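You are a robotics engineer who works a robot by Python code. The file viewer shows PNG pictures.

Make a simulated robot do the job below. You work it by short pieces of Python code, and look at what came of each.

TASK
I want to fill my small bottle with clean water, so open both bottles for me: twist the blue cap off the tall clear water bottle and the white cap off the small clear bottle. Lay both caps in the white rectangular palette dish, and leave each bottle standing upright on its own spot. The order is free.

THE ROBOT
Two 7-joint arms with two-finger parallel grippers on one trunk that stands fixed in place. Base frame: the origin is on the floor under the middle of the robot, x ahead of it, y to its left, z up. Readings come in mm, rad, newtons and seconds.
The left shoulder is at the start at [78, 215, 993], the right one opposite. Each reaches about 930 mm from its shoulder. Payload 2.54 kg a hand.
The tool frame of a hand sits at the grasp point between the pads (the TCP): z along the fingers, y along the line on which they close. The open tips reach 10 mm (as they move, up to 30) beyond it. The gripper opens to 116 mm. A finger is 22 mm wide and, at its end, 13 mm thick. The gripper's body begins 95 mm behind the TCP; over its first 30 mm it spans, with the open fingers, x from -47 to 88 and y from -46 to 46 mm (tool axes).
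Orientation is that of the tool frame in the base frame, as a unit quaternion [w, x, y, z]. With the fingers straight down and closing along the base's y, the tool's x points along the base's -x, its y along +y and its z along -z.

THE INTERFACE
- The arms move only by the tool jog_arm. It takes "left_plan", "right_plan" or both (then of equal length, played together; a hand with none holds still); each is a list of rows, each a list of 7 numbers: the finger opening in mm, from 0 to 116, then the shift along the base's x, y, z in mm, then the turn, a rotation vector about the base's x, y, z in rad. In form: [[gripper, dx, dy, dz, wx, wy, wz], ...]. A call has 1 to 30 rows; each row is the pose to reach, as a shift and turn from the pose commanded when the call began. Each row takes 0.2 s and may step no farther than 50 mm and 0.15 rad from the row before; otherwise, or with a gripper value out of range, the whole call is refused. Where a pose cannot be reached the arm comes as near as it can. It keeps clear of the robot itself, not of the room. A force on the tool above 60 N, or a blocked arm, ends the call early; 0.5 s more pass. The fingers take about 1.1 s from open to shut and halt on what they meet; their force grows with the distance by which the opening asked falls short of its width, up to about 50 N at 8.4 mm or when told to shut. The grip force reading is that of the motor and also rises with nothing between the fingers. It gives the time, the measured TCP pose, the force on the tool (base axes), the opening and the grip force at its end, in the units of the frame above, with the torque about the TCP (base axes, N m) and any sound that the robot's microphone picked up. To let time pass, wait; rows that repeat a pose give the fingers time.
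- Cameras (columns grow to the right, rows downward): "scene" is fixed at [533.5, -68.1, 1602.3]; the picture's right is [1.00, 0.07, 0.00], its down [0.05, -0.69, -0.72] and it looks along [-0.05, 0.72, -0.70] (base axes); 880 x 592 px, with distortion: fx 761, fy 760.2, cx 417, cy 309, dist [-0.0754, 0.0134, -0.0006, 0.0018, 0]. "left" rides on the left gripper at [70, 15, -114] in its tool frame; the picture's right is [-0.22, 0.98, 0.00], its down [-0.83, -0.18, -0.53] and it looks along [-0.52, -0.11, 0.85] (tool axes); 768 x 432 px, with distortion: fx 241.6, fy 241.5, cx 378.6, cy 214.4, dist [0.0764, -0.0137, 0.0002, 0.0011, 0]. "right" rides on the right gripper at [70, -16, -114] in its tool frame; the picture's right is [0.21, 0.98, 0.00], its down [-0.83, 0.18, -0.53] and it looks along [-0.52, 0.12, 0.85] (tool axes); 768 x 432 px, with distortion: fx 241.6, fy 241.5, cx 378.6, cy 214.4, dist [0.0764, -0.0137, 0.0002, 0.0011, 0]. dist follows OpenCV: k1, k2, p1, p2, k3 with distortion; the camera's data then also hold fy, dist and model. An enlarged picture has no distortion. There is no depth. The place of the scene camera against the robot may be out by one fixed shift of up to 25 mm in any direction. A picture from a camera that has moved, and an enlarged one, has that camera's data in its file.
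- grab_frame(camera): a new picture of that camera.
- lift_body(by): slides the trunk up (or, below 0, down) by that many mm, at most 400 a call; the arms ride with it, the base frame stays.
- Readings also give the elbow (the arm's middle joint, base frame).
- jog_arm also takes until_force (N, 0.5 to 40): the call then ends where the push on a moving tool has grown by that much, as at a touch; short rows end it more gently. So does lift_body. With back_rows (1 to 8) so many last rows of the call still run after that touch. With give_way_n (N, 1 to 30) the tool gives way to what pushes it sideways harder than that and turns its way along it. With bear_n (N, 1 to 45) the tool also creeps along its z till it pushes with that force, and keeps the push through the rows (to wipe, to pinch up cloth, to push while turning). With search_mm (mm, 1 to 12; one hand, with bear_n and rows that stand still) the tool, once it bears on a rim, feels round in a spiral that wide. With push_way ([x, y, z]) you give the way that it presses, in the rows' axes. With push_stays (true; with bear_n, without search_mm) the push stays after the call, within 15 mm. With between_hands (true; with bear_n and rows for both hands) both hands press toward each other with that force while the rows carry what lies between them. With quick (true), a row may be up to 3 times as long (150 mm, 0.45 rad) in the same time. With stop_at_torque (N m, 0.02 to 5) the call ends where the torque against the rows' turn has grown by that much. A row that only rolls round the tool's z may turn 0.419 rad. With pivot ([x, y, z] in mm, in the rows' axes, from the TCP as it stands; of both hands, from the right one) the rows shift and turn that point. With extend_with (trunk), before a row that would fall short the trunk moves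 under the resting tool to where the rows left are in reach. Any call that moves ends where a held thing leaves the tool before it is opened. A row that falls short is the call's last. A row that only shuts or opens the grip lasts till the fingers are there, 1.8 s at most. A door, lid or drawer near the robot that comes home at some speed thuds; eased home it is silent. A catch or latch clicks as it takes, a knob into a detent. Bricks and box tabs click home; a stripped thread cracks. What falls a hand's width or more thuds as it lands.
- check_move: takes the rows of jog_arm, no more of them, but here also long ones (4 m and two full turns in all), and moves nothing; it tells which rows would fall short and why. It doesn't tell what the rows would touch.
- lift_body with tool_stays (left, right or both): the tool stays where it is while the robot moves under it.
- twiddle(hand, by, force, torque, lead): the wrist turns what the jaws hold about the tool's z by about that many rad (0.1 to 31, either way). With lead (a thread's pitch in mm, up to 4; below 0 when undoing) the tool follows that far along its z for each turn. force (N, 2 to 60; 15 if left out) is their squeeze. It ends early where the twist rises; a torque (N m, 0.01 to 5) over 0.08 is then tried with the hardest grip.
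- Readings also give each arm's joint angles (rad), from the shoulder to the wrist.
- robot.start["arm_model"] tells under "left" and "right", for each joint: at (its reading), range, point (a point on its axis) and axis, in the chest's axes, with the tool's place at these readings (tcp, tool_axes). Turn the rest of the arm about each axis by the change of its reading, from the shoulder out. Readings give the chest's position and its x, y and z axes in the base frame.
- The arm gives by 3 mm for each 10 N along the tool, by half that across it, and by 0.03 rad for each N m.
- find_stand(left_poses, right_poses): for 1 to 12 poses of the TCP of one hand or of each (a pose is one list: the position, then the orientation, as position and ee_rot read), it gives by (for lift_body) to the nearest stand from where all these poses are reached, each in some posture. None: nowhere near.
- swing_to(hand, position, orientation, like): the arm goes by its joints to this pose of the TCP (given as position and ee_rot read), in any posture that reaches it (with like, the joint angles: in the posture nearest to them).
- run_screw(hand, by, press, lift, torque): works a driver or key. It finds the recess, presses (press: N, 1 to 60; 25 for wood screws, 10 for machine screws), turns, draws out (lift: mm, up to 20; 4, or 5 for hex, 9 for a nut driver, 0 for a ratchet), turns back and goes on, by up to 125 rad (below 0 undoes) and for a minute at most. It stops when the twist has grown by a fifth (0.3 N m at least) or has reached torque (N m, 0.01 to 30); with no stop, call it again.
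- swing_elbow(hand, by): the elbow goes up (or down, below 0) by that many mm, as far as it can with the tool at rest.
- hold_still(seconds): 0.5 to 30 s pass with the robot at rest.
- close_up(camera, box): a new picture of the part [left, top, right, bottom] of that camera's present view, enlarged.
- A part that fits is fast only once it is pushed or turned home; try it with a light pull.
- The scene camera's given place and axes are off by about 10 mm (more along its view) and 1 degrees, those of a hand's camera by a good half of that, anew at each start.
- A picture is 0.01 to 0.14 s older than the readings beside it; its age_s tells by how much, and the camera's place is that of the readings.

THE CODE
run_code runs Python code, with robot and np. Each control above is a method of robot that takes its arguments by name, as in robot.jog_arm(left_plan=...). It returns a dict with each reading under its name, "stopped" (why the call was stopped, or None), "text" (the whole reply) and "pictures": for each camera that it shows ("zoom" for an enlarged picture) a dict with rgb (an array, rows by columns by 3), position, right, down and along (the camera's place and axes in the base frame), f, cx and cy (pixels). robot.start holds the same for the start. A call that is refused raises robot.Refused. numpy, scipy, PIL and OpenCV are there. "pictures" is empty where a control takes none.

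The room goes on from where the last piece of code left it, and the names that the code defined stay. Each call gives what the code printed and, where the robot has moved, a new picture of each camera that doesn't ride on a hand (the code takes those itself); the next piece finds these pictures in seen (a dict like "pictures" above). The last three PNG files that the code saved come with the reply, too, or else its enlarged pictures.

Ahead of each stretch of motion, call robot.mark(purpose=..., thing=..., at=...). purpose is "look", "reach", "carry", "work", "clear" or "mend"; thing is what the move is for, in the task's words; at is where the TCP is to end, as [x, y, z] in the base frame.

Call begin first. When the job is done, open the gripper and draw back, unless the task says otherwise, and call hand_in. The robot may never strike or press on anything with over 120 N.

Request:
begin()

```text
The code runs in /workdir/runs/start0.
time_s: 0.0
left_position: [426.8, 483.7, 1104.9]
left_ee_rot: [0.0, -0.002, 1.0, 0.0]
left_ft_force: [0.1, -0.3, 0.2]
left_wrist_torque: [-0.01, 0.02, -0.02]
left_gripper_width: 115.9
left_grasp_force: 0.1
left_joint angles: [-0.061, 2.241, 0.353, 1.365, 2.211, -1.911, 0.054]
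left_elbow: [110.0, 486.8, 1215.7]
right_position: [402.1, 66.6, 1038.9]
right_ee_rot: [0.0, -0.001, 1.0, 0.0]
right_ft_force: [-0.6, 0.2, -0.4]
right_wrist_torque: [0.02, -0.01, -0.01]
right_gripper_width: 115.8
right_grasp_force: 0.0
right_joint angles: [2.182, 0.192, -1.447, 1.585, -0.955, 1.773, -1.644]
right_elbow: [360.5, -263.0, 1193.9]
trunk travel left (down, up): [-230.0, 59.0]
chest position: [47.8, -0.3, 993.6]
chest axes: [[1.0, 0.0004, 0.0], [-0.0004, 1.0, 0.0], [0.0, 0.0, 1.0]]
at 0 s; pictures: scene
```

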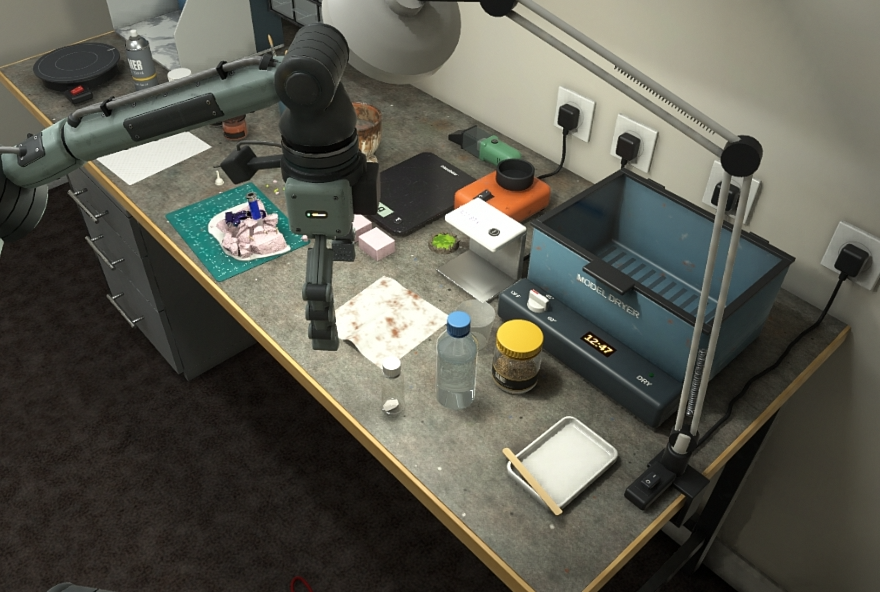

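```python
from PIL import Image
import json
print({k:v for k,v in robot.start.items() if k not in('pictures','text')})
def save(p,n,s=1):
    im=Image.fromarray(np.asarray(p['rgb']).astype(np.uint8))
    if s!=1: im=im.resize((int(im.width*s),int(im.height*s)),Image.LANCZOS)
    im.save(n)
def meta(p): return {k:v for k,v in p.items() if k!='rgb'}
S0=robot.start['pictures']['scene']; print(meta(S0))
L0=robot.grab_frame(camera='left')['pictures']['left']; print(meta(L0))
R0=robot.grab_frame(camera='right')['pictures']['right']; print(meta(R0))
save(L0,'L0.png',1.5);save(R0,'R0.png',1.5)
Z0=robot.close_up(camera='scene',box=[340,280,640,530])['pictures']['zoom']; print(meta(Z0)); save(Z0,'Z0.png')
```

```text
{'stopped': None, 'time_s': 0.0, 'left_position': [426.8, 483.7, 1104.9], 'left_ee_rot': [0.0, -0.002, 1.0, 0.0], 'left_ft_force': [0.1, -0.3, 0.2], 'left_wrist_torque': [-0.01, 0.02, -0.02], 'left_gripper_width': 115.9, 'left_grasp_force': 0.1, 'left_joint angles': [-0.061, 2.241, 0.353, 1.365, 2.211, -1.911, 0.054], 'left_elbow': [110.0, 486.8, 1215.7], 'right_position': [402.1, 66.6, 1038.9], 'right_ee_rot': [0.0, -0.001, 1.0, 0.0], 'right_ft_force': [-0.6, 0.2, -0.4], 'right_wrist_torque': [0.02, -0.01, -0.01], 'right_gripper_width': 115.8, 'right_grasp_force': 0.0, 'right_joint angles': [2.182, 0.192, -1.447, 1.585, -0.955, 1.773, -1.644], 'right_elbow': [360.5, -263.0, 1193.9], 'trunk travel left (down, up)': [-230.0, 59.0], 'chest position': [47.8, -0.3, 993.6], 'chest axes': [[1.0, 0.0004, 0.0], [-0.0004, 1.0, 0.0], [0.0, 0.0, 1.0]], 'arm_model': {'left': {'at': [-0.06161, 2.24118, 0.35273, 1.36572, 2.21186, -1.91131, 0.05411], 'range': [[-1.15192, 2.96706], [-0.40143, 2.56563], [-2.56563, 2.56563], [0.03491, 2.51327], [-2.86234, 2.86234], [-2.00713, 2.00713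], [-3.00197, 3.00197]], 'point': [[30.0, 150.6, 0.0], [30.0, 215.0, 0.0], [34.0, 297.3, 65.1], [62.5, 485.0, 221.3], [161.7, 495.7, 268.9], [379.3, 484.0, 346.2], [379.3, 484.0, 291.2]], 'axis': [[0.0, -1.0, 0.0], [0.9981, 0.0, -0.0616], [-0.0383, -0.7836, -0.6201], [0.2995, 0.5831, -0.7552], [-0.9411, 0.0506, -0.3342], [-0.0536, -0.9986, -0.0002], [-0.0003, -0.0002, 1.0]], 'slides': [False, False, False, False, False, False, False], 'tcp': [379.4, 484.0, 111.2], 'tool_axes': [[-1.0, -0.0005, -0.0003], [-0.0005, 1.0, 0.0002], [0.0003, 0.0002, -1.0]]}, 'right': {'at': [2.18079, 0.19111, -1.44688, 1.58546, -0.95557, 1.77256, -1.64427], 'range': [[-1.15192, 2.96706], [-0.40143, 2.56563], [-2.56563, 2.56563], [0.03491, 2.51327], [-2.86234, 2.86234], [-2.00713, 2.00713], [-3.00197, 3.00197]], 'point': [[30.0, -150.6, 0.0], [30.0, -215.0, 0.0], [114.5, -234.9, 59.1], [313.3, -262.0, 201.0], [337.3, -159.2, 234.2], [353.9, 66.6, 280.7], [353.9, 66.7, 225.7]], 'axis': [[0.0, -1.0, 0.0], [0.5729, 0.0, -0.8196], [0.8047, -0.19, 0.5624], [-0.5877, -0.1213, 0.7999], [0.072, 0.9769, 0.201], [-0.9973, 0.0735, 0.0], [0.0001, 0.0006, -1.0]], 'slides': [False, False, False, False, False, False, False], 'tcp': [353.9, 66.8, 45.7], 'tool_axes': [[-1.0, 0.0001, -0.0001], [0.0001, 1.0, 0.0006], [0.0001, 0.0006, -1.0]]}}}
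{'position': array([ 533.5,  -68.1, 1602.3]), 'right': array([0.9972, 0.0746, 0.    ]), 'down': array([ 0.052 , -0.6946, -0.7175]), 'along': array([-0.0535,  0.7155, -0.6966]), 'f': 761.0, 'cx': 417.0, 'cy': 309.0, 'fy': 760.2, 'dist': array([-0.0754,  0.0134, -0.0006,  0.0018,  0.    ]), 'model': 'radial', 'age_s': 0.032}
{'position': array([ 356.2,  500.6, 1218. ]), 'right': array([ 0.2143,  0.9768, -0.0018]), 'down': array([ 0.8254, -0.1801,  0.535 ]), 'along': array([ 0.5222, -0.1162, -0.8448]), 'f': 241.6, 'cx': 378.6, 'cy': 214.4, 'fy': 241.5, 'dist': array([ 0.0764, -0.0137,  0.0002,  0.0011,  0.    ]), 'model': 'radial', 'age_s': 0.045}
{'position': array([ 331.7,   50.5, 1151.3]), 'right': array([-2.134e-01,  9.769e-01,  2.000e-04]), 'down': array([0.8261, 0.1804, 0.534 ]), 'along': array([ 0.5217,  0.114 , -0.8455]), 'f': 241.6, 'cx': 378.6, 'cy': 214.4, 'fy': 241.5, 'dist': array([ 0.0764, -0.0137,  0.0002,  0.0011,  0.    ]), 'model': 'radial', 'age_s': 0.04}
{'position': array([ 533.5,  -68.1, 1602.3]), 'right': array([0.9972, 0.0746, 0.    ]), 'down': array([ 0.052 , -0.6946, -0.7175]), 'along': array([-0.0535,  0.7155, -0.6966]), 'f': 1763.3, 'cx': 268.8, 'cy': 67.5, 'age_s': 0.032}
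at 0 s; pictures: L0.png, R0.png, Z0.png
```

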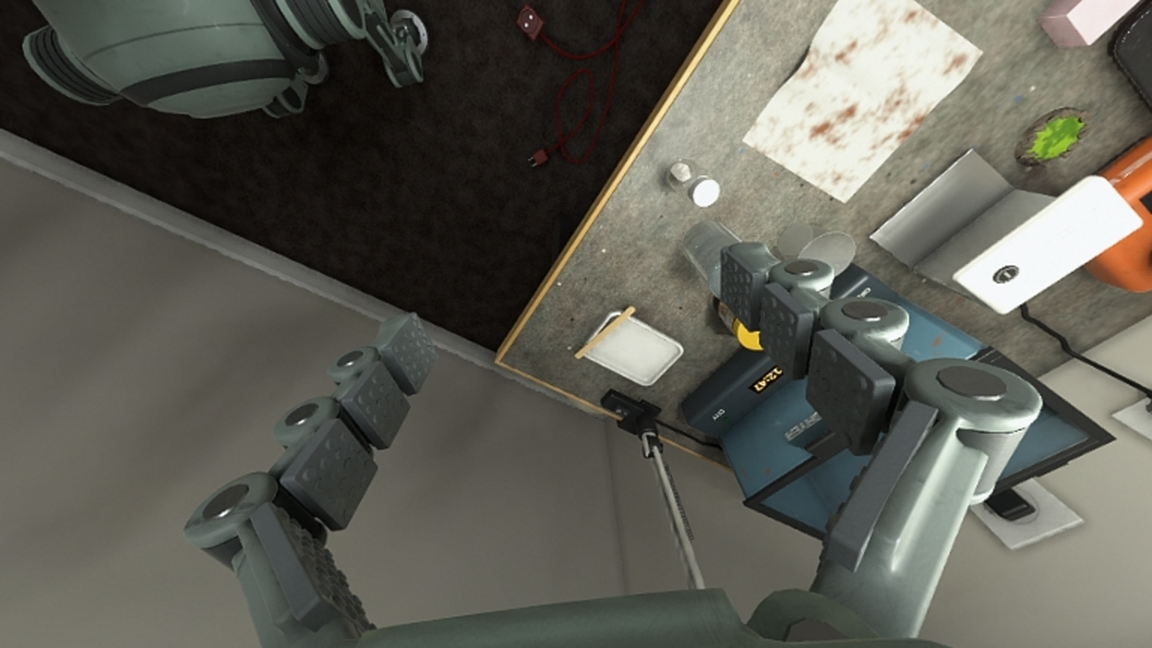

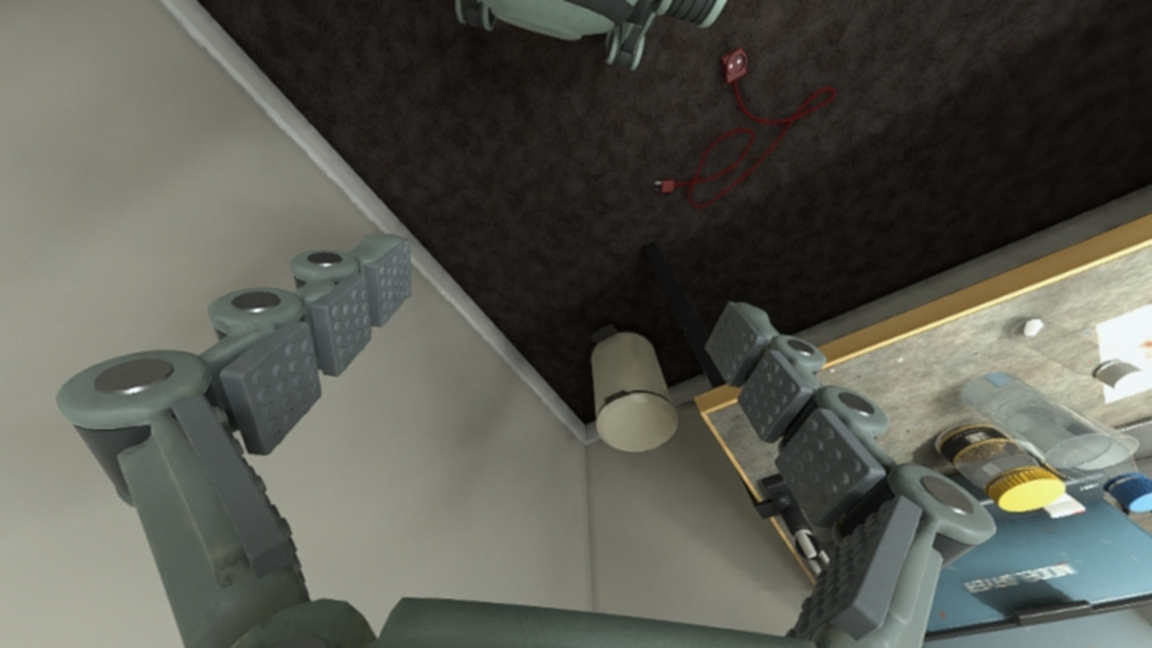

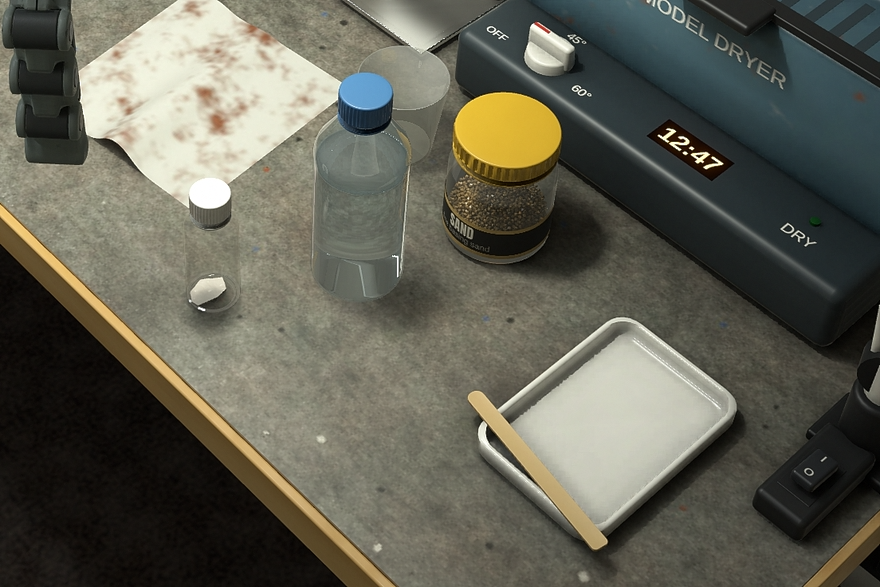

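```python
Z1=robot.close_up(camera='scene',box=[360,300,520,430])['pictures']['zoom']; print(meta(Z1),Z1['rgb'].shape); save(Z1,'Z1.png')
ZL=robot.close_up(camera='left',box=[360,80,620,280])['pictures']['zoom']; print(meta(ZL),ZL['rgb'].shape); save(ZL,'ZL.png')
ZR=robot.close_up(camera='right',box=[600,190,768,360])['pictures']['zoom']; print(meta(ZR),ZR['rgb'].shape); save(ZR,'ZR.png')
```

```text
{'position': array([ 533.5,  -68.1, 1602.3]), 'right': array([0.9972, 0.0746, 0.    ]), 'down': array([ 0.052 , -0.6946, -0.7175]), 'along': array([-0.0535,  0.7155, -0.6966]), 'f': 3420.4, 'cx': 336.3, 'cy': 40.3, 'age_s': 0.032} (587, 880, 3)
{'position': array([ 356.2,  500.6, 1218. ]), 'right': array([ 0.2143,  0.9768, -0.0018]), 'down': array([ 0.8254, -0.1801,  0.535 ]), 'along': array([ 0.5222, -0.1162, -0.8448]), 'f': 534.1, 'cx': 152.9, 'cy': 290.9, 'age_s': 0.045} (435, 768, 3)
{'position': array([ 331.7,   50.5, 1151.3]), 'right': array([-2.134e-01,  9.769e-01,  2.000e-04]), 'down': array([0.8261, 0.1804, 0.534 ]), 'along': array([ 0.5217,  0.114 , -0.8455]), 'f': 658.5, 'cx': -239.3, 'cy': 63.3, 'age_s': 0.04} (435, 768, 3)
at 0 s; pictures: Z1.png, ZL.png, ZR.png
```

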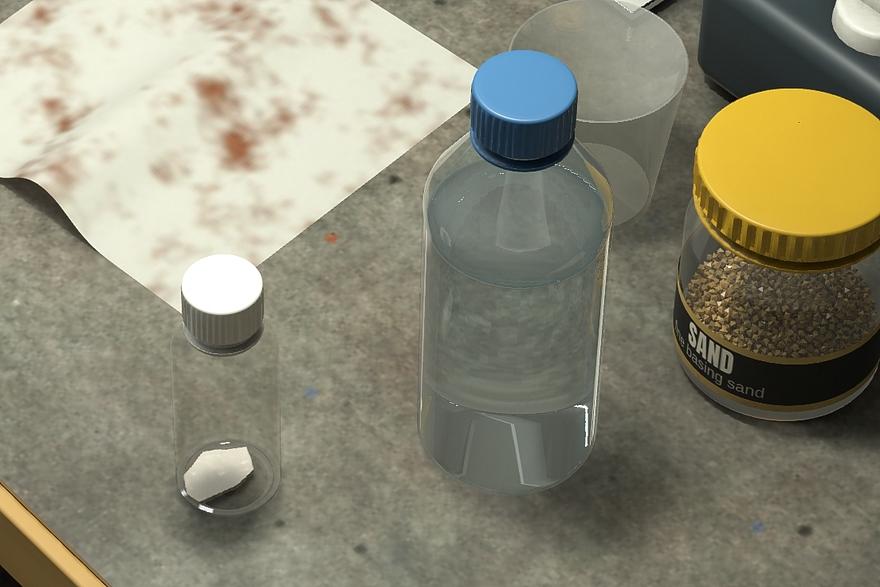

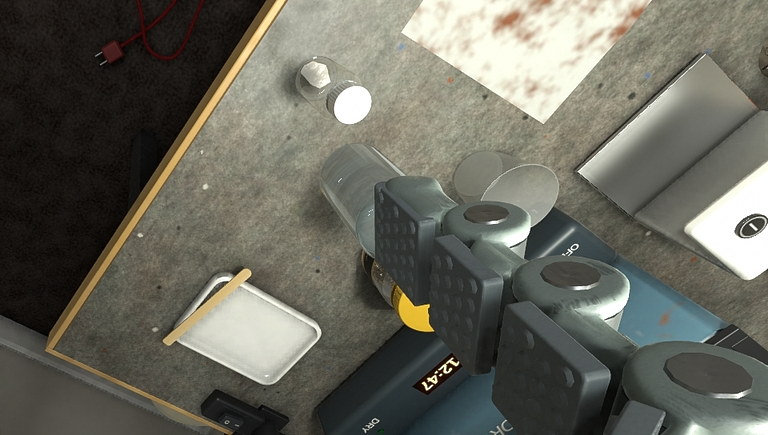

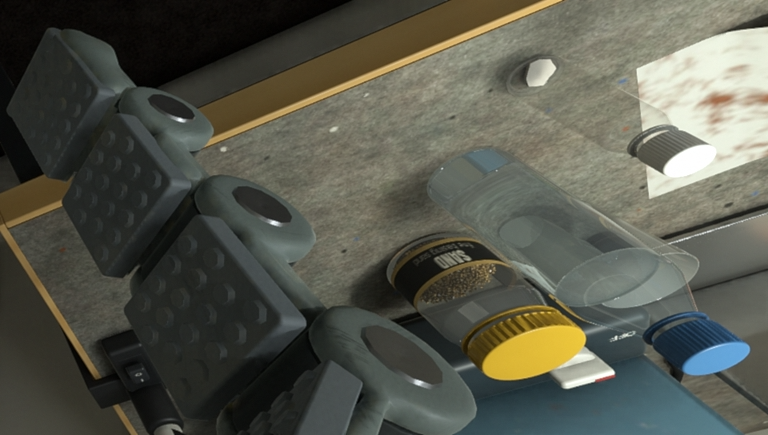

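```python
import cv2
from scipy.spatial.transform import Rotation as Rot
np.set_printoptions(precision=3,suppress=True,linewidth=150)
def ray(p,u,v):
    if 'dist' in p:
        K=np.array([[p['f'],0,p['cx']],[0,p['fy'],p['cy']],[0,0,1]])
        x,y=cv2.undistortPoints(np.array([[[u,v]]],float),K,np.array(p['dist']))[0,0]
    else: x,y=(u-p['cx'])/p['f'],(v-p['cy'])/p['f']
    d=x*np.array(p['right'])+y*np.array(p['down'])+np.array(p['along'])
    return np.array(p['position'],float),d/np.linalg.norm(d)
def tri(*obs):
    A=np.zeros((3,3));b=np.zeros(3);rs=[ray(*o) for o in obs]
    for o,d in rs:
        M=np.eye(3)-np.outer(d,d);A+=M;b+=M@o
    X=np.linalg.solve(A,b)
    return X,[round(float(np.linalg.norm(np.cross(X-o,d))),1) for o,d in rs]
def onz(p,u,v,z):
    o,d=ray(p,u,v);return o+d*(z-o[2])/d[2]
def proj(p,X):
    X=np.atleast_2d(X)-np.array(p['position'])
    c=np.stack([X@p['right'],X@p['down'],X@p['along']],1)
    if 'dist' in p:
        K=np.array([[p['f'],0,p['cx']],[0,p['fy'],p['cy']],[0,0,1]])
        return cv2.projectPoints(c,np.zeros(3),np.zeros(3),K,np.array(p['dist']))[0][:,0]
    return np.stack([p['cx']+p['f']*c[:,0]/c[:,2],p['cy']+p['f']*c[:,1]/c[:,2]],1)
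F={
'wcap':[(Z1,222,284),(ZL,351,104),(ZR,690,161)],
'bcap':[(Z1,524,86),(ZR,716,359)],
'ycap':[(Z1,795,161),(ZR,534,352)],
'bluespeck':[(Z1,311,392),(ZL,402,47)],
'red':[(Z1,331,238),(ZL,450,80),(ZR,626,129)],
'papercorner':[(Z0,340,89),(ZL,544,123),(ZR,649,199)],
'white1':[(Z0,321,439),(ZL,205,187),(ZR,334,129)],
'white2':[(Z0,377,548),(ZL,140,235),(ZR,224,150)],
'white3':[(Z0,584,577),(ZL,155,329)],
'stickA':[(Z0,474,395),(ZL,248,271)],
'stickB':[(Z0,601,545),(ZL,166,342)],
'blue2':[(Z1,758,527),(ZL,317,258)],
'corner':[(S0,561,620),(ZL,47,349),(ZR,0,228)],
'thing':[(Z1,218,472),(ZL,315,74),(ZR,540,72)],
}
for k,v in F.items(): print(k,*tri(*v))
```

```text
wcap [455.716 596.56  870.917] [12.5, 9.0, 4.6]
bcap [532.644 597.258 943.87 ] [3.4, 3.4]
ycap [612.607 636.199 881.271] [4.3, 4.3]
bluespeck [471.499 703.405 684.227] [5.6, 5.6]
red [479.491 694.699 786.446] [12.8, 9.5, 3.9]
papercorner [525.056 762.099 793.893] [13.1, 11.4, 2.7]
white1 [525.768 500.645 780.723] [13.4, 8.9, 6.0]
white2 [559.067 435.849 780.171] [13.8, 8.5, 6.7]
white3 [669.881 426.3   769.392] [9.7, 9.7]
stickA [611.803 526.982 784.856] [9.9, 9.9]
stickB [676.904 436.259 785.392] [9.4, 9.4]
blue2 [620.205 592.976 771.064] [9.9, 9.9]
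corner [670.609 311.575 776.673] [12.9, 6.5, 7.7]
thing [452.965 596.36  785.326] [13.0, 9.0, 5.4]
at 0 s; pictures: none, as the robot has not moved
```

```python
from scipy.optimize import least_squares
def qR(q): return Rot.from_quat([q[1],q[2],q[3],q[0]]).as_matrix()
def Rq(R):
    q=Rot.from_matrix(R).as_quat(); return [float(q[3]),float(q[0]),float(q[1]),float(q[2])]
for p in (S0,Z0,Z1): p['cam']='scene'
for p in (L0,ZL): p['cam']='left'
for p in (R0,ZR): p['cam']='right'
CAL={'scene':np.zeros(6),'left':np.zeros(6),'right':np.zeros(6)}
def corr(p,cal=None):
    c=(cal or CAL)[p['cam']]
    R=np.stack([p['right'],p['down'],p['along']],1)
    q=dict(p); q['position']=np.array(p['position'])+R@c[:3]
    R2=R@Rot.from_rotvec(c[3:]).as_matrix()
    q['right'],q['down'],q['along']=R2.T
    return q
def BA(F,table,extra=None,sig=1.0):
    names=list(F)
    X0=np.array([tri(*[(corr(p),u,v) for p,u,v in F[k]])[0] for k in names])
    def un(x): return {'scene':x[:6],'left':x[6:12],'right':x[12:18]},x[18],dict(zip(names,x[19:].reshape(-1,3)))
    def res(x):
        cal,zt,P=un(x); r=[]
        r+=list(cal['scene']/np.array([14,14,18,.015,.015,.015]))
        for h in('left','right'): r+=list(cal[h]/np.array([4,4,5,.007,.007,.007]))
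        cache={}
        for k in names:
            for p,u,v in F[k]:
                if id(p) not in cache: cache[id(p)]=corr(p,cal)
                r+=list((proj(cache[id(p)],P[k])[0]-[u,v])/sig)
            if k in table: r.append((P[k][2]-zt)/0.3)
        if extra: r+=list(extra(cal,zt,P))
        return np.array(r)
    x0=np.r_[CAL['scene'],CAL['left'],CAL['right'],780,X0.ravel()]
    s=least_squares(res,x0,loss='soft_l1',f_scale=2,x_scale=np.r_[[1,1,1,.002,.002,.002]*3,np.ones(1+X0.size)])
    cov=np.linalg.inv(s.jac.T@s.jac); sd=np.sqrt(np.diag(cov))
    return un(s.x),un(sd),s
F.pop('corner'); F['bluespeck'].append((ZR,622,81))
(cal,zt,P),(scal,szt,sP),s=BA(F,['bluespeck','red','white1','white2','white3','blue2'])
print(cal,zt,szt,s.cost)
for k in P: print(k,P[k],sP[k])
Z2=robot.close_up(camera='scene',box=[200,120,420,370])['pictures']['zoom']; Z2['cam']='scene'; print(meta(Z2))
im=np.array(Z2['rgb']).copy()
for X in [[426.8,483.7,1104.9],[426.8-11,483.7-58,1094.9],[426.8+11,483.7-58,1094.9],[426.8-11,483.7-71,1094.9],[426.8+11,483.7-71,1094.9],[426.8,483.7,1340],L0['position']]:
    u,v=proj(corr(Z2,cal),np.array(X))[0]; cv2.circle(im,(int(u),int(v)),3,(255,0,0),-1)
Image.fromarray(im).save('Z2.png')
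```

```text
{'scene': array([ 6.567, -9.742,  8.357,  0.006,  0.001,  0.006]), 'left': array([-0.891, -1.687, -3.355,  0.001, -0.007,  0.001]), 'right': array([-0.973,  1.112,  3.278, -0.   ,  0.003,  0.   ])} 785.717903106178 6.788782455219561 326.4391919252949
wcap [457.867 602.087 872.806] [4.029 5.811 5.679]
bcap [541.689 626.481 934.385] [4.515 6.246 5.279]
ycap [623.532 664.753 870.778] [5.367 7.077 6.173]
bluespeck [452.038 664.151 785.496] [4.361 7.033 6.797]
red [481.887 702.603 785.906] [4.5   7.543 6.812]
papercorner [530.603 774.07  789.528] [5.115 9.129 7.465]
white1 [526.29  503.702 785.727] [4.452 5.116 6.779]
white2 [558.825 438.635 785.77 ] [4.649 4.528 6.782]
white3 [665.137 428.902 785.687] [5.661 4.652 6.798]
stickA [609.036 528.276 800.084] [5.157 5.451 6.713]
stickB [672.61  439.007 800.298] [5.72  4.79  6.835]
blue2 [618.124 593.408 785.717] [5.346 6.274 6.794]
thing [454.534 600.701 789.033] [4.158 6.139 6.733]
{'position': array([ 533.5,  -68.1, 1602.3]), 'right': array([0.997, 0.075, 0.   ]), 'down': array([ 0.052, -0.695, -0.718]), 'along': array([-0.053,  0.716, -0.697]), 'f': 1765.7, 'cx': 691.4, 'cy': 443.7, 'age_s': 0.032, 'cam': 'scene'}
at 0 s; pictures: Z2.png
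```

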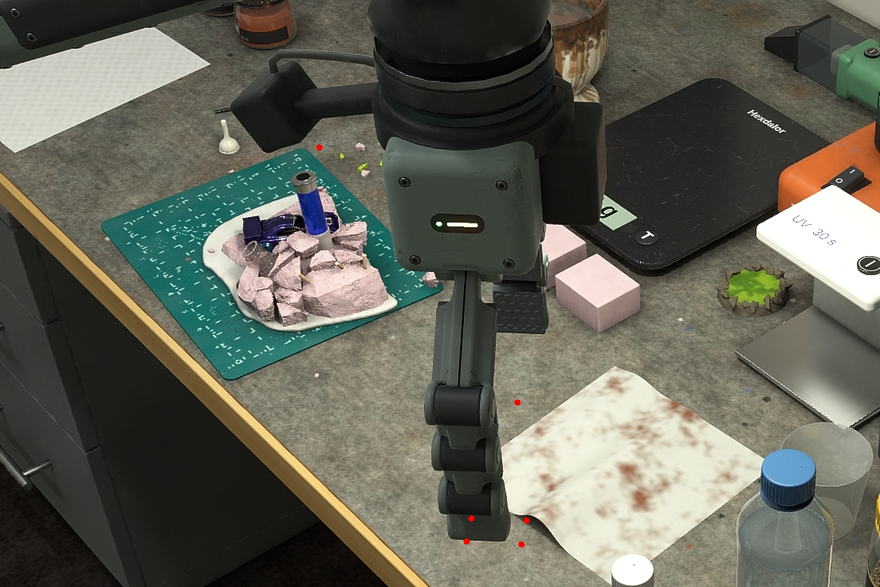

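```python
def showres(F,cal,P):
    for k in F: print(k,P[k],[tuple(np.round(proj(corr(p,cal),P[k])[0]-[u,v],1)) for p,u,v in F[k]])
showres(F,cal,P); print(s.status,s.nfev)
```

```text
wcap [457.867 602.087 872.806] [(np.float64(0.2), np.float64(0.6)), (np.float64(0.4), np.float64(0.1)), (np.float64(0.5), np.float64(-0.0))]
bcap [541.689 626.481 934.385] [(np.float64(-0.0), np.float64(-0.0)), (np.float64(-0.1), np.float64(0.0))]
ycap [623.532 664.753 870.778] [(np.float64(-0.2), np.float64(-0.2)), (np.float64(-0.4), np.float64(0.1))]
bluespeck [452.038 664.151 785.496] [(np.float64(-81.5), np.float64(-68.5)), (np.float64(-1.8), np.float64(2.6)), (np.float64(-4.1), np.float64(2.5))]
red [481.887 702.603 785.906] [(np.float64(0.6), np.float64(0.7)), (np.float64(1.5), np.float64(-0.9)), (np.float64(-0.2), np.float64(-0.9))]
papercorner [530.603 774.07  789.528] [(np.float64(7.8), np.float64(1.1)), (np.float64(-0.4), np.float64(-0.3)), (np.float64(2.3), np.float64(-1.1))]
white1 [526.29  503.702 785.727] [(np.float64(0.4), np.float64(0.0)), (np.float64(-0.3), np.float64(-0.8)), (np.float64(0.1), np.float64(0.2))]
white2 [558.825 438.635 785.77 ] [(np.float64(0.7), np.float64(-0.5)), (np.float64(-0.5), np.float64(-0.5)), (np.float64(-0.2), np.float64(-0.9))]
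white3 [665.137 428.902 785.687] [(np.float64(-0.0), np.float64(-0.2)), (np.float64(-0.3), np.float64(0.2))]
stickA [609.036 528.276 800.084] [(np.float64(-0.0), np.float64(0.0)), (np.float64(0.0), np.float64(0.0))]
stickB [672.61  439.007 800.298] [(np.float64(-0.1), np.float64(0.1)), (np.float64(0.2), np.float64(0.2))]
blue2 [618.124 593.408 785.717] [(np.float64(-0.1), np.float64(0.1)), (np.float64(0.4), np.float64(0.4))]
thing [454.534 600.701 789.033] [(np.float64(0.1), np.float64(0.7)), (np.float64(0.5), np.float64(-0.3)), (np.float64(0.6), np.float64(0.5))]
2 30
at 0 s; pictures: none, as the robot has not moved
```

```python
def showres(F,cal,P):
    for k in F: print(k,P[k],[np.round(proj(corr(p,cal),P[k])[0]-[u,v],1).tolist() for p,u,v in F[k]])
F['bluespeck']=F['bluespeck'][1:]; F['papercorner']=F['papercorner'][1:]
TAB=['bluespeck','red','white1','white2','white3','blue2']
def extra(cal,zt,P):
    q=corr(Z2,cal)
    a=proj(q,np.array([426.8,483.7-70,1095.5]))[0]-[478,540]
    b=proj(q,np.array([426.8,483.7+58,1095.5]))[0]-[520,332]
    return [a[0]/3,a[1]/6,b[0]/4,b[1]/6]
(cal,zt,P),(scal,szt,sP),s=BA(F,TAB,extra)
print(cal,zt,szt,s.cost,extra(cal,zt,P))
for k in P: print(k,P[k],sP[k])
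CAL=cal
z0=corr(Z0);z1=corr(Z1);s0=corr(S0)
for n,uv in {'dishN':(622,316),'dishE':(739,408),'dishS':(590,543),'dishW':(476,438)}.items(): print(n,onz(z0,*uv,zt+14))
print('edge',onz(z0,0,205,zt),onz(z0,395,587,zt))
print('lampbase',onz(s0,625,495,zt),onz(s0,645,513,zt),onz(s0,680,445,zt+70))
print('cup',tri((z1,598,60),(corr(ZL),521,196)),onz(corr(ZL),479,176,zt))
print('dryer',onz(z0,458,85,zt),onz(z0,825,347,zt))
for nm,w,X in [('wcap',82,P['wcap']),('bcap',106,P['bcap']),('small',107,P['wcap']-[0,0,55]),('tall',186,P['bcap']-[0,0,75]),('ycap',200,P['ycap'])]:
    print(nm,w/z1['f']*((X-z1['position'])@z1['along']))
Z3=robot.close_up(camera='scene',box=[300,0,880,400])['pictures']['zoom']; Z3['cam']='scene'; save(Z3,'Z3.png')
```

```text
{'scene': array([10.771, -9.99 ,  4.614,  0.006,  0.005,  0.004]), 'left': array([ 1.82 ,  0.728, -0.827,  0.001, -0.001,  0.006]), 'right': array([-2.235,  2.899,  5.618,  0.001, -0.001,  0.002])} 777.678134740039 6.255356618992177 5.236567469567845 [np.float64(0.03888989041282306), np.float64(0.008050670441434704), np.float64(0.6283654193861707), np.float64(-0.10172591328378644)]
wcap [464.621 608.465 866.229] [1.968 4.803 5.107]
bcap [549.467 632.779 928.922] [2.224 5.131 4.72 ]
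ycap [632.78  672.274 863.872] [3.229 6.047 5.638]
bluespeck [456.896 673.254 777.577] [2.384 5.926 6.262]
red [489.408 710.884 777.744] [2.602 6.417 6.276]
papercorner [541.373 787.849 778.302] [3.05  7.912 6.821]
white1 [534.061 508.986 777.676] [2.415 4.202 6.246]
white2 [566.983 442.969 777.724] [2.6   3.695 6.247]
white3 [674.893 433.175 777.669] [3.598 3.829 6.266]
stickA [618.074 533.748 792.581] [3.065 4.506 6.204]
stickB [682.312 443.135 793.078] [3.646 3.943 6.341]
blue2 [627.475 600.056 777.677] [3.291 5.246 6.262]
thing [461.474 607.777 780.5  ] [2.268 5.158 6.182]
dishN [704.963 596.09  791.678]
dishE [764.927 535.662 791.678]
dishS [677.016 444.854 791.678]
dishW [618.824 505.845 791.678]
edge [324.796 669.048 777.678] [576.652 420.613 777.678]
lampbase [769.641 483.981 777.678] [791.431 459.201 777.678] [827.056 513.836 847.678]
cup (array([573.907, 745.16 , 831.668]), [0.2, 0.2]) [576.653 740.869 777.678]
dryer [612.641 796.792 777.678] [824.014 592.483 777.678]
wcap 23.861938595033205
bcap 29.91457134177137
small 32.327775186040746
tall 55.314449409789916
ycap 60.49889252123217
at 0 s; pictures: Z3.png
```

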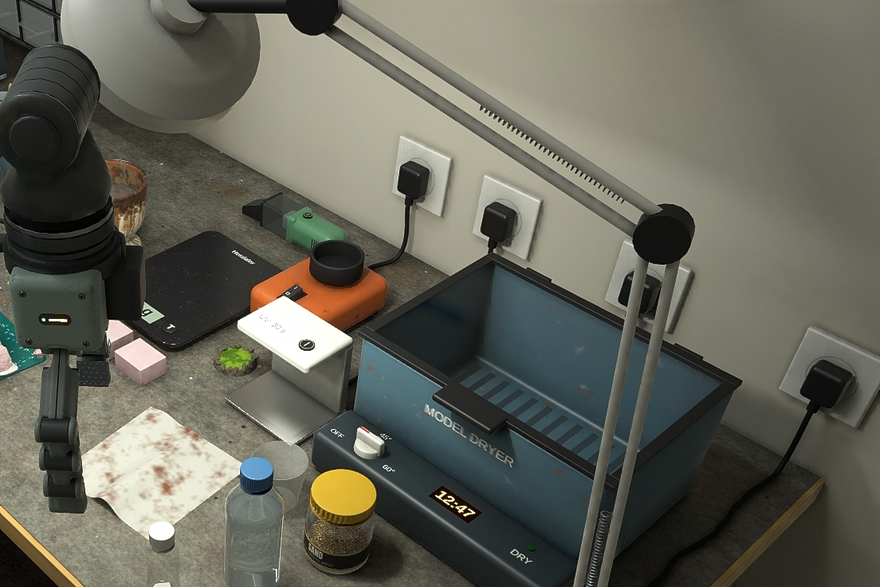

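```python
l0=corr(L0)
# lamp lower arm: plane from left camera, cut by scene rays
o,a=ray(l0,652/1.5,445/1.5);_,b=ray(l0,699/1.5,588/1.5); n=np.cross(a,b)
pts=[]
for uv in [(683,440),(705,330),(740,155)]:
    o2,d=ray(s0,*uv); X=o2+d*((o-o2)@n)/(d@n); pts.append(X); print(uv,X)
# head: for several depths
for uv in [(497,0),(392,20),(392,84)]:
    o2,d=ray(s0,*uv); print(uv,[np.round(o2+d*t) for t in (600,700,800,900,1000)])
print('head dia',[140/761*t*0.93 for t in (600,700,800,900,1000)])
ZL2=robot.close_up(camera='left',box=[360,180,540,400])['pictures']['zoom']; ZL2['cam']='left'; save(ZL2,'ZL2.png')
Z4=robot.close_up(camera='scene',box=[310,0,560,110])['pictures']['zoom']; Z4['cam']='scene'; save(Z4,'Z4.png')
Z5=robot.close_up(camera='scene',box=[600,340,760,530])['pictures']['zoom']; Z5['cam']='scene'; save(Z5,'Z5.png')
```

```text
(683, 440) [834.694 526.863 840.899]
(705, 330) [ 815.483  536.573 1024.568]
(740, 155) [ 794.921  547.982 1237.164]
(497, 0) [array([ 564.,  501., 1388.]), array([ 567.,  595., 1352.]), array([ 571.,  688., 1315.]), array([ 574.,  781., 1279.]), array([ 578.,  874., 1243.])]
(392, 20) [array([ 487.,  493., 1374.]), array([ 478.,  585., 1335.]), array([ 468.,  677., 1297.]), array([ 459.,  768., 1258.]), array([ 449.,  860., 1219.])]
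(392, 84) [array([ 488.,  474., 1332.]), array([ 479.,  562., 1286.]), array([ 470.,  651., 1241.]), array([ 460.,  739., 1195.]), array([ 451.,  828., 1149.])]
head dia [102.65440210249672, 119.7634691195795, 136.8725361366623, 153.98160315374506, 171.09067017082785]
at 0 s; pictures: ZL2.png, Z4.png, Z5.png
```

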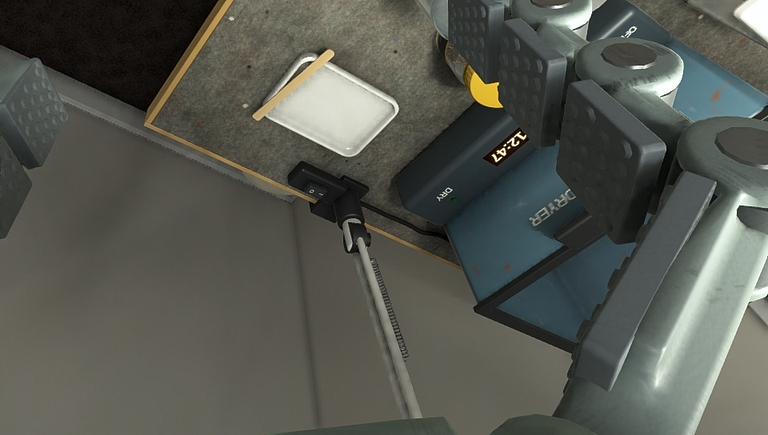

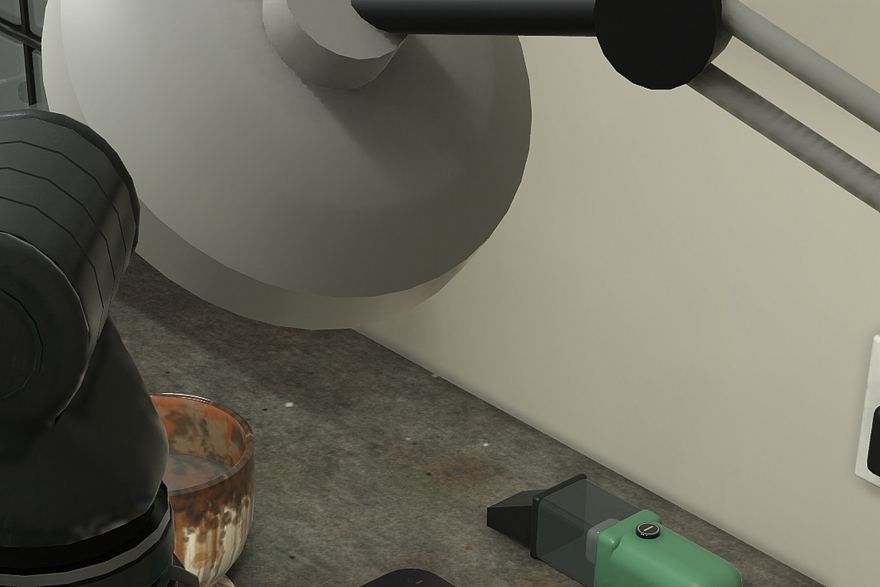

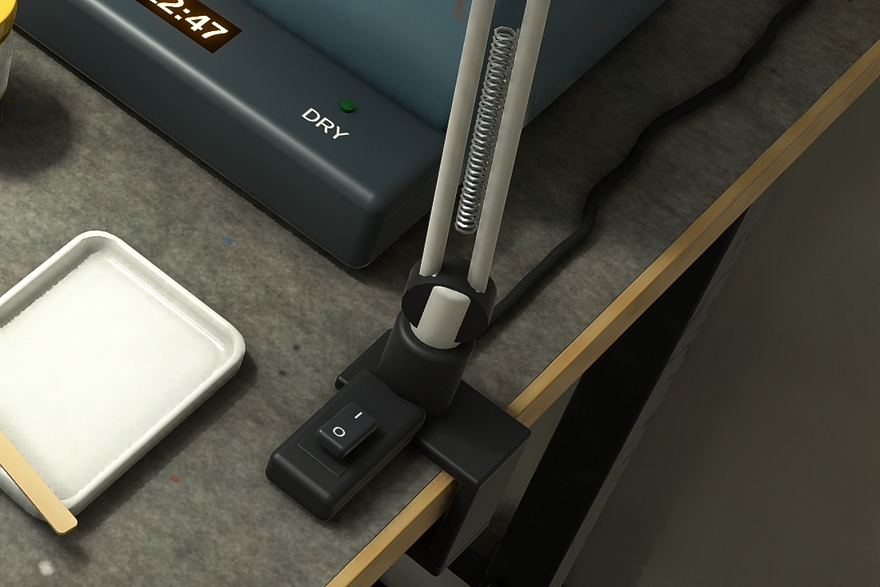

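```python
Z6=robot.close_up(camera='scene',box=[470,0,780,205])['pictures']['zoom']; Z6['cam']='scene'; save(Z6,'Z6.png',1.5); print(meta(Z6))
```

```text
{'position': array([ 533.5,  -68.1, 1602.3]), 'right': array([0.997, 0.075, 0.   ]), 'down': array([ 0.052, -0.695, -0.718]), 'along': array([-0.053,  0.716, -0.697]), 'f': 2092.2, 'cx': -144.9, 'cy': 873.2, 'age_s': 0.032, 'cam': 'scene'}
at 0 s; pictures: Z6.png
```

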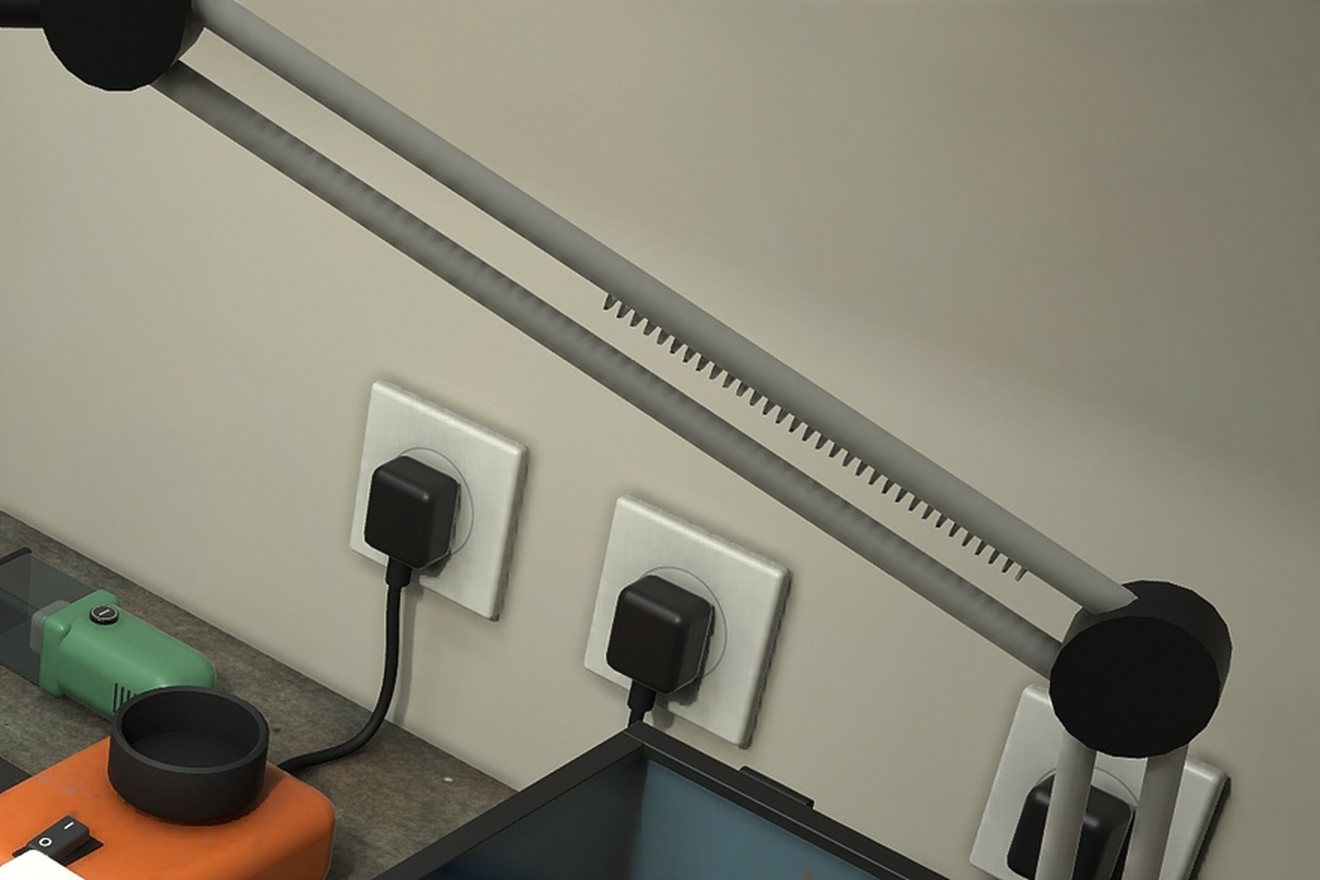

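```python
AM=robot.start['arm_model']; CH=np.array(robot.start['chest position'])
def fk(h,q,ch=None):
    m=AM[h]; ch=CH if ch is None else ch
    R=np.eye(3);t=np.zeros(3);pts=[]
    for i in range(7):
        p=np.array(m['point'][i]);a=np.array(m['axis'][i])
        pts.append(R@p+t+ch)
        Ri=Rot.from_rotvec(a/np.linalg.norm(a)*(q[i]-m['at'][i])).as_matrix()
        t=R@(p-Ri@p)+t;R=R@Ri
    return R@np.array(m['tcp'])+t+ch,R@np.array(m['tool_axes']).T,pts
def ik(h,p,R,q0,ch=None):
    lo,hi=np.array(AM[h]['range']).T
    def r(q):
        a,b,_=fk(h,q,ch);return np.r_[a-p,300*Rot.from_matrix(b@R.T).as_rotvec(),0.5*(q-q0)]
    s=least_squares(r,np.clip(q0,lo+.031,hi-.031),bounds=(lo+.03,hi-.03));return s.x,np.linalg.norm(s.fun[:6])
def side(az,up=1):
    a=np.radians(az);z=np.array([np.cos(a),np.sin(a),0]);x=np.array([0,0,up*1.]);return np.stack([x,np.cross(z,x),z],1)
RD=np.diag([-1.,1,-1])
print(robot.find_stand(right_poses=[[464,608,815]+Rq(side(75))])['text'])
pR=np.array(robot.start['right_position']);qR0=np.array(AM['right']['at'])
for up in (1,-1):
  for p,az in [((630,410,865),60),((610,420,865),65),((640,400,865),55),((560,380,865),65),((520,380,880),70)]:
    R=side(az,up);rv=Rot.from_matrix(R@RD.T).as_rotvec();q=qR0
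    for t in np.linspace(0.1,1,10): q,e=ik('right',pR+(np.array(p)-pR)*t,Rot.from_rotvec(rv*t).as_matrix()@RD,q)
    print(up,p,az,q,round(e,1),fk('right',q)[2][3])
    rows=[[80,*((np.array(p)-pR)*t),*(rv*t)] for t in np.linspace(0.05,1,20)]
    print('   ',robot.check_move(right_plan=np.array(rows).tolist())['text'])
```

```text
by: None
1 (630, 410, 865) 60 [ 1.48  -0.268 -1.869  1.036 -0.738 -0.381 -0.731] 0.0 [ 408.302 -104.163  957.753]
    every row is in reach
1 (610, 420, 865) 65 [ 1.379 -0.246 -1.715  1.042 -0.89  -0.249 -0.779] 0.0 [ 405.715 -110.986  926.828]
    every row is in reach
1 (640, 400, 865) 55 [ 1.584 -0.303 -2.023  1.065 -0.55  -0.521 -0.705] 0.0 [406.565 -93.798 989.278]
    every row is in reach
1 (560, 380, 865) 65 [ 0.782 -0.206 -1.028  1.387 -2.642  0.363  0.094] 0.0 [ 324.047 -126.87   760.337]
    every row is in reach
1 (520, 380, 880) 70 [ 1.592 -0.101 -1.917  1.496 -0.679 -0.496 -0.778] 0.0 [ 424.135 -161.262  994.186]
    every row is in reach
-1 (630, 410, 865) 60 [ 0.933 -0.333 -1.03   1.036 -2.669  0.218 -2.972] 0.0 [345.063 -84.594 808.248]
    every row is in reach
-1 (610, 420, 865) 65 [ 1.086 -0.267 -1.276  1.042 -2.832  0.121 -2.502] 0.0 [ 374.641 -104.459  843.703]
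    every row is in reach
-1 (640, 400, 865) 55 [ 0.851 -0.371 -0.913  1.062 -2.832  0.276 -2.972] 4.0 [326.659 -73.518 791.52 ]
    right hand would fall short: row 17, 18, 19, 20 (row 17: joint 5 at its end (1 is at the shoulder); short by 10.0 mm and 0.035 rad; another posture of the arm reaches the last pose; with extend_with the robot looks for a place from which the rows are in reach)
-1 (560, 380, 865) 65 [ 0.883 -0.154 -1.149  1.387 -2.808  0.315 -2.728] 0.0 [ 348.103 -143.572  782.269]
    every row is in reach
-1 (520, 380, 880) 70 [ 0.976 -0.089 -1.262  1.496 -2.832  0.316 -2.546] 0.0 [ 368.47  -165.142  804.222]
    every row is in reach
at 0 s; pictures: scene
```

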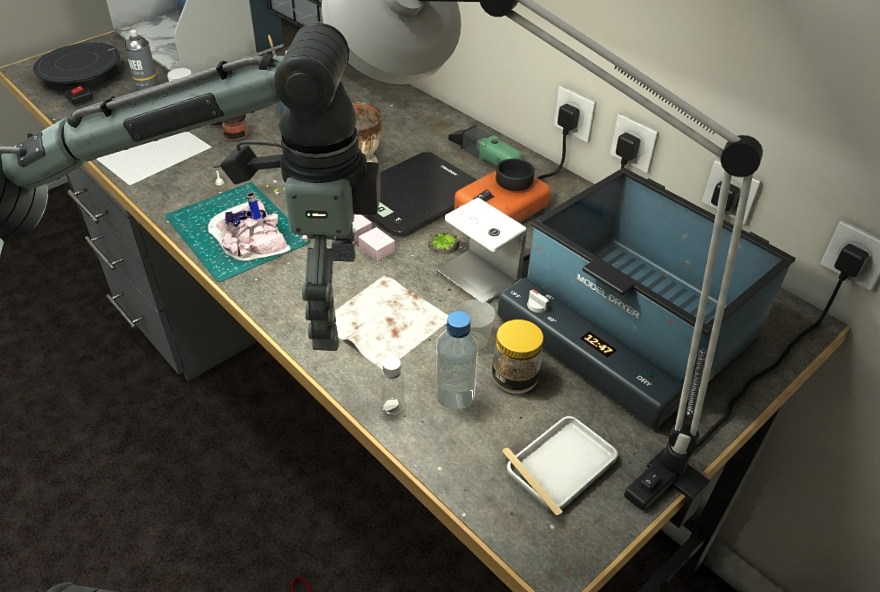

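```python
CMD={h:{'p':np.array(robot.start[h+'_position'],float),'R':RD.copy(),'g':116.} for h in('left','right')}
def bez(P,t):
    P=[np.array(p,float) for p in P]
    while len(P)>1: P=[a*(1-t)+b*t for a,b in zip(P[:-1],P[1:])]
    return P[0]
def plan(h,n,to=None,via=(),R=None,g=None,gspan=(0,1),rspan=(0,1)):
    c=CMD[h]; to=c['p'] if to is None else np.array(to,float); R=c['R'] if R is None else R; g=c['g'] if g is None else g
    pts=np.array([bez([c['p'],*via,to],t) for t in np.linspace(0,1,200)])
    L=np.r_[0,np.cumsum(np.linalg.norm(np.diff(pts,axis=0),axis=1)+1e-9)]
    rv=Rot.from_matrix(R@c['R'].T).as_rotvec(); rows=[]
    for i in range(1,n+1):
        t=i/n; s=t*t*(3-2*t)
        p=np.array([np.interp(s*L[-1],L,pts[:,k]) for k in range(3)])
        sg=np.clip((t-gspan[0])/(gspan[1]-gspan[0]),0,1); sr=np.clip((s-rspan[0])/(rspan[1]-rspan[0]),0,1)
        rows.append([float(c['g']+(g-c['g'])*sg),*map(float,p-c['p']),*map(float,rv*sr)])
    return rows
LAST={}
def rep(r,hs=('left','right')):
    global LAST; LAST=r
    print('t',r.get('time_s'),'stopped:',r['stopped'],'chest',r.get('chest position'))
    for h in hs: print(' ',h,r[h+'_position'],r[h+'_ee_rot'],'F',r[h+'_ft_force'],'T',r[h+'_wrist_torque'],'w',r[h+'_gripper_width'],'gf',r[h+'_grasp_force'],'q',r[h+'_joint angles'],'el',r[h+'_elbow'])
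    ex={k:v for k,v in r.items() if not k.startswith(('left_','right_','chest','trunk')) and k not in('text','pictures','time_s','stopped')}
    if ex: print('  ',ex)
def go(left=None,right=None,**kw):
    a={}
    if left: a['left_plan']=left
    if right: a['right_plan']=right
    r=robot.jog_arm(**a,**kw)
    for h,rows in(('left',left),('right',right)):
        if rows:
            c=CMD[h]
            if r['stopped']: c['p']=np.array(r[h+'_position'],float); c['R']=qR(r[h+'_ee_rot'])
            else: c['p']=c['p']+rows[-1][1:4]; c['R']=Rot.from_rotvec(rows[-1][4:]).as_matrix()@c['R']
            c['g']=rows[-1][0]
    rep(r); return r
def grab(c):
    p=robot.grab_frame(camera=c)['pictures'][c]; p['cam']=c; return p
def zoom(c,box):
    p=robot.close_up(camera=c,box=[int(b) for b in box])['pictures']['zoom']; p['cam']=c; return p
H=np.array([628,412,865.]); RH=side(61)
lp=plan('left',16,to=[464,608,925],via=[[430,484,960],[445,520,930]],g=46)
rp=plan('right',16,to=H,R=RH,g=70)
print(np.abs(np.linalg.norm(np.diff(np.array(rp)[:,4:],axis=0),axis=1)).max())
n=25
lp=plan('left',n,to=[464,608,925],via=[[430,484,960],[445,520,930]],g=46)
rp=plan('right',n,to=H,R=RH,g=70)
print(np.abs(np.linalg.norm(np.diff(np.array(rp)[:,4:],axis=0),axis=1)).max())
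c=robot.check_move(left_plan=lp,right_plan=rp)['text']; print(c)
if 'every row is in reach' in c:
    robot.mark(purpose='reach',thing='white cap of the small clear bottle',at=[464,608,925])
    r=go(lp,rp)
    L1=grab('left');R1=grab('right');save(L1,'L1.png',1.5);save(R1,'R1.png',1.5)
```

```text
0.22452284182903393
0.14436990824601878
every row is in reach
t 5.5 stopped: None chest [47.8, -0.4, 992.1]
  left [465.9, 608.9, 925.3] [0.001, -0.001, 1.0, -0.001] F [0.3, 0.3, 0.3] T [0.0, -0.03, -0.01] w 46.0 gf 0.0 q [-0.244, 2.004, 0.197, 1.286, 1.995, -1.623, -0.176] el [130.8, 531.5, 1136.0]
  right [627.6, 413.3, 866.0] [-0.359, 0.608, 0.361, 0.609] F [0.3, 0.6, 0.4] T [-0.01, 0.0, 0.02] w 70.0 gf 0.2 q [1.538, -0.284, -1.953, 1.035, -0.785, -0.405, -0.581] el [407.1, -98.3, 974.9]
   {"left joints allow a turn about the tool's z of": [2.793, -3.491], "right joints allow a turn about the tool's z of": [4.363, -2.793]}
at 5 s; pictures: scene, L1.png, R1.png
```

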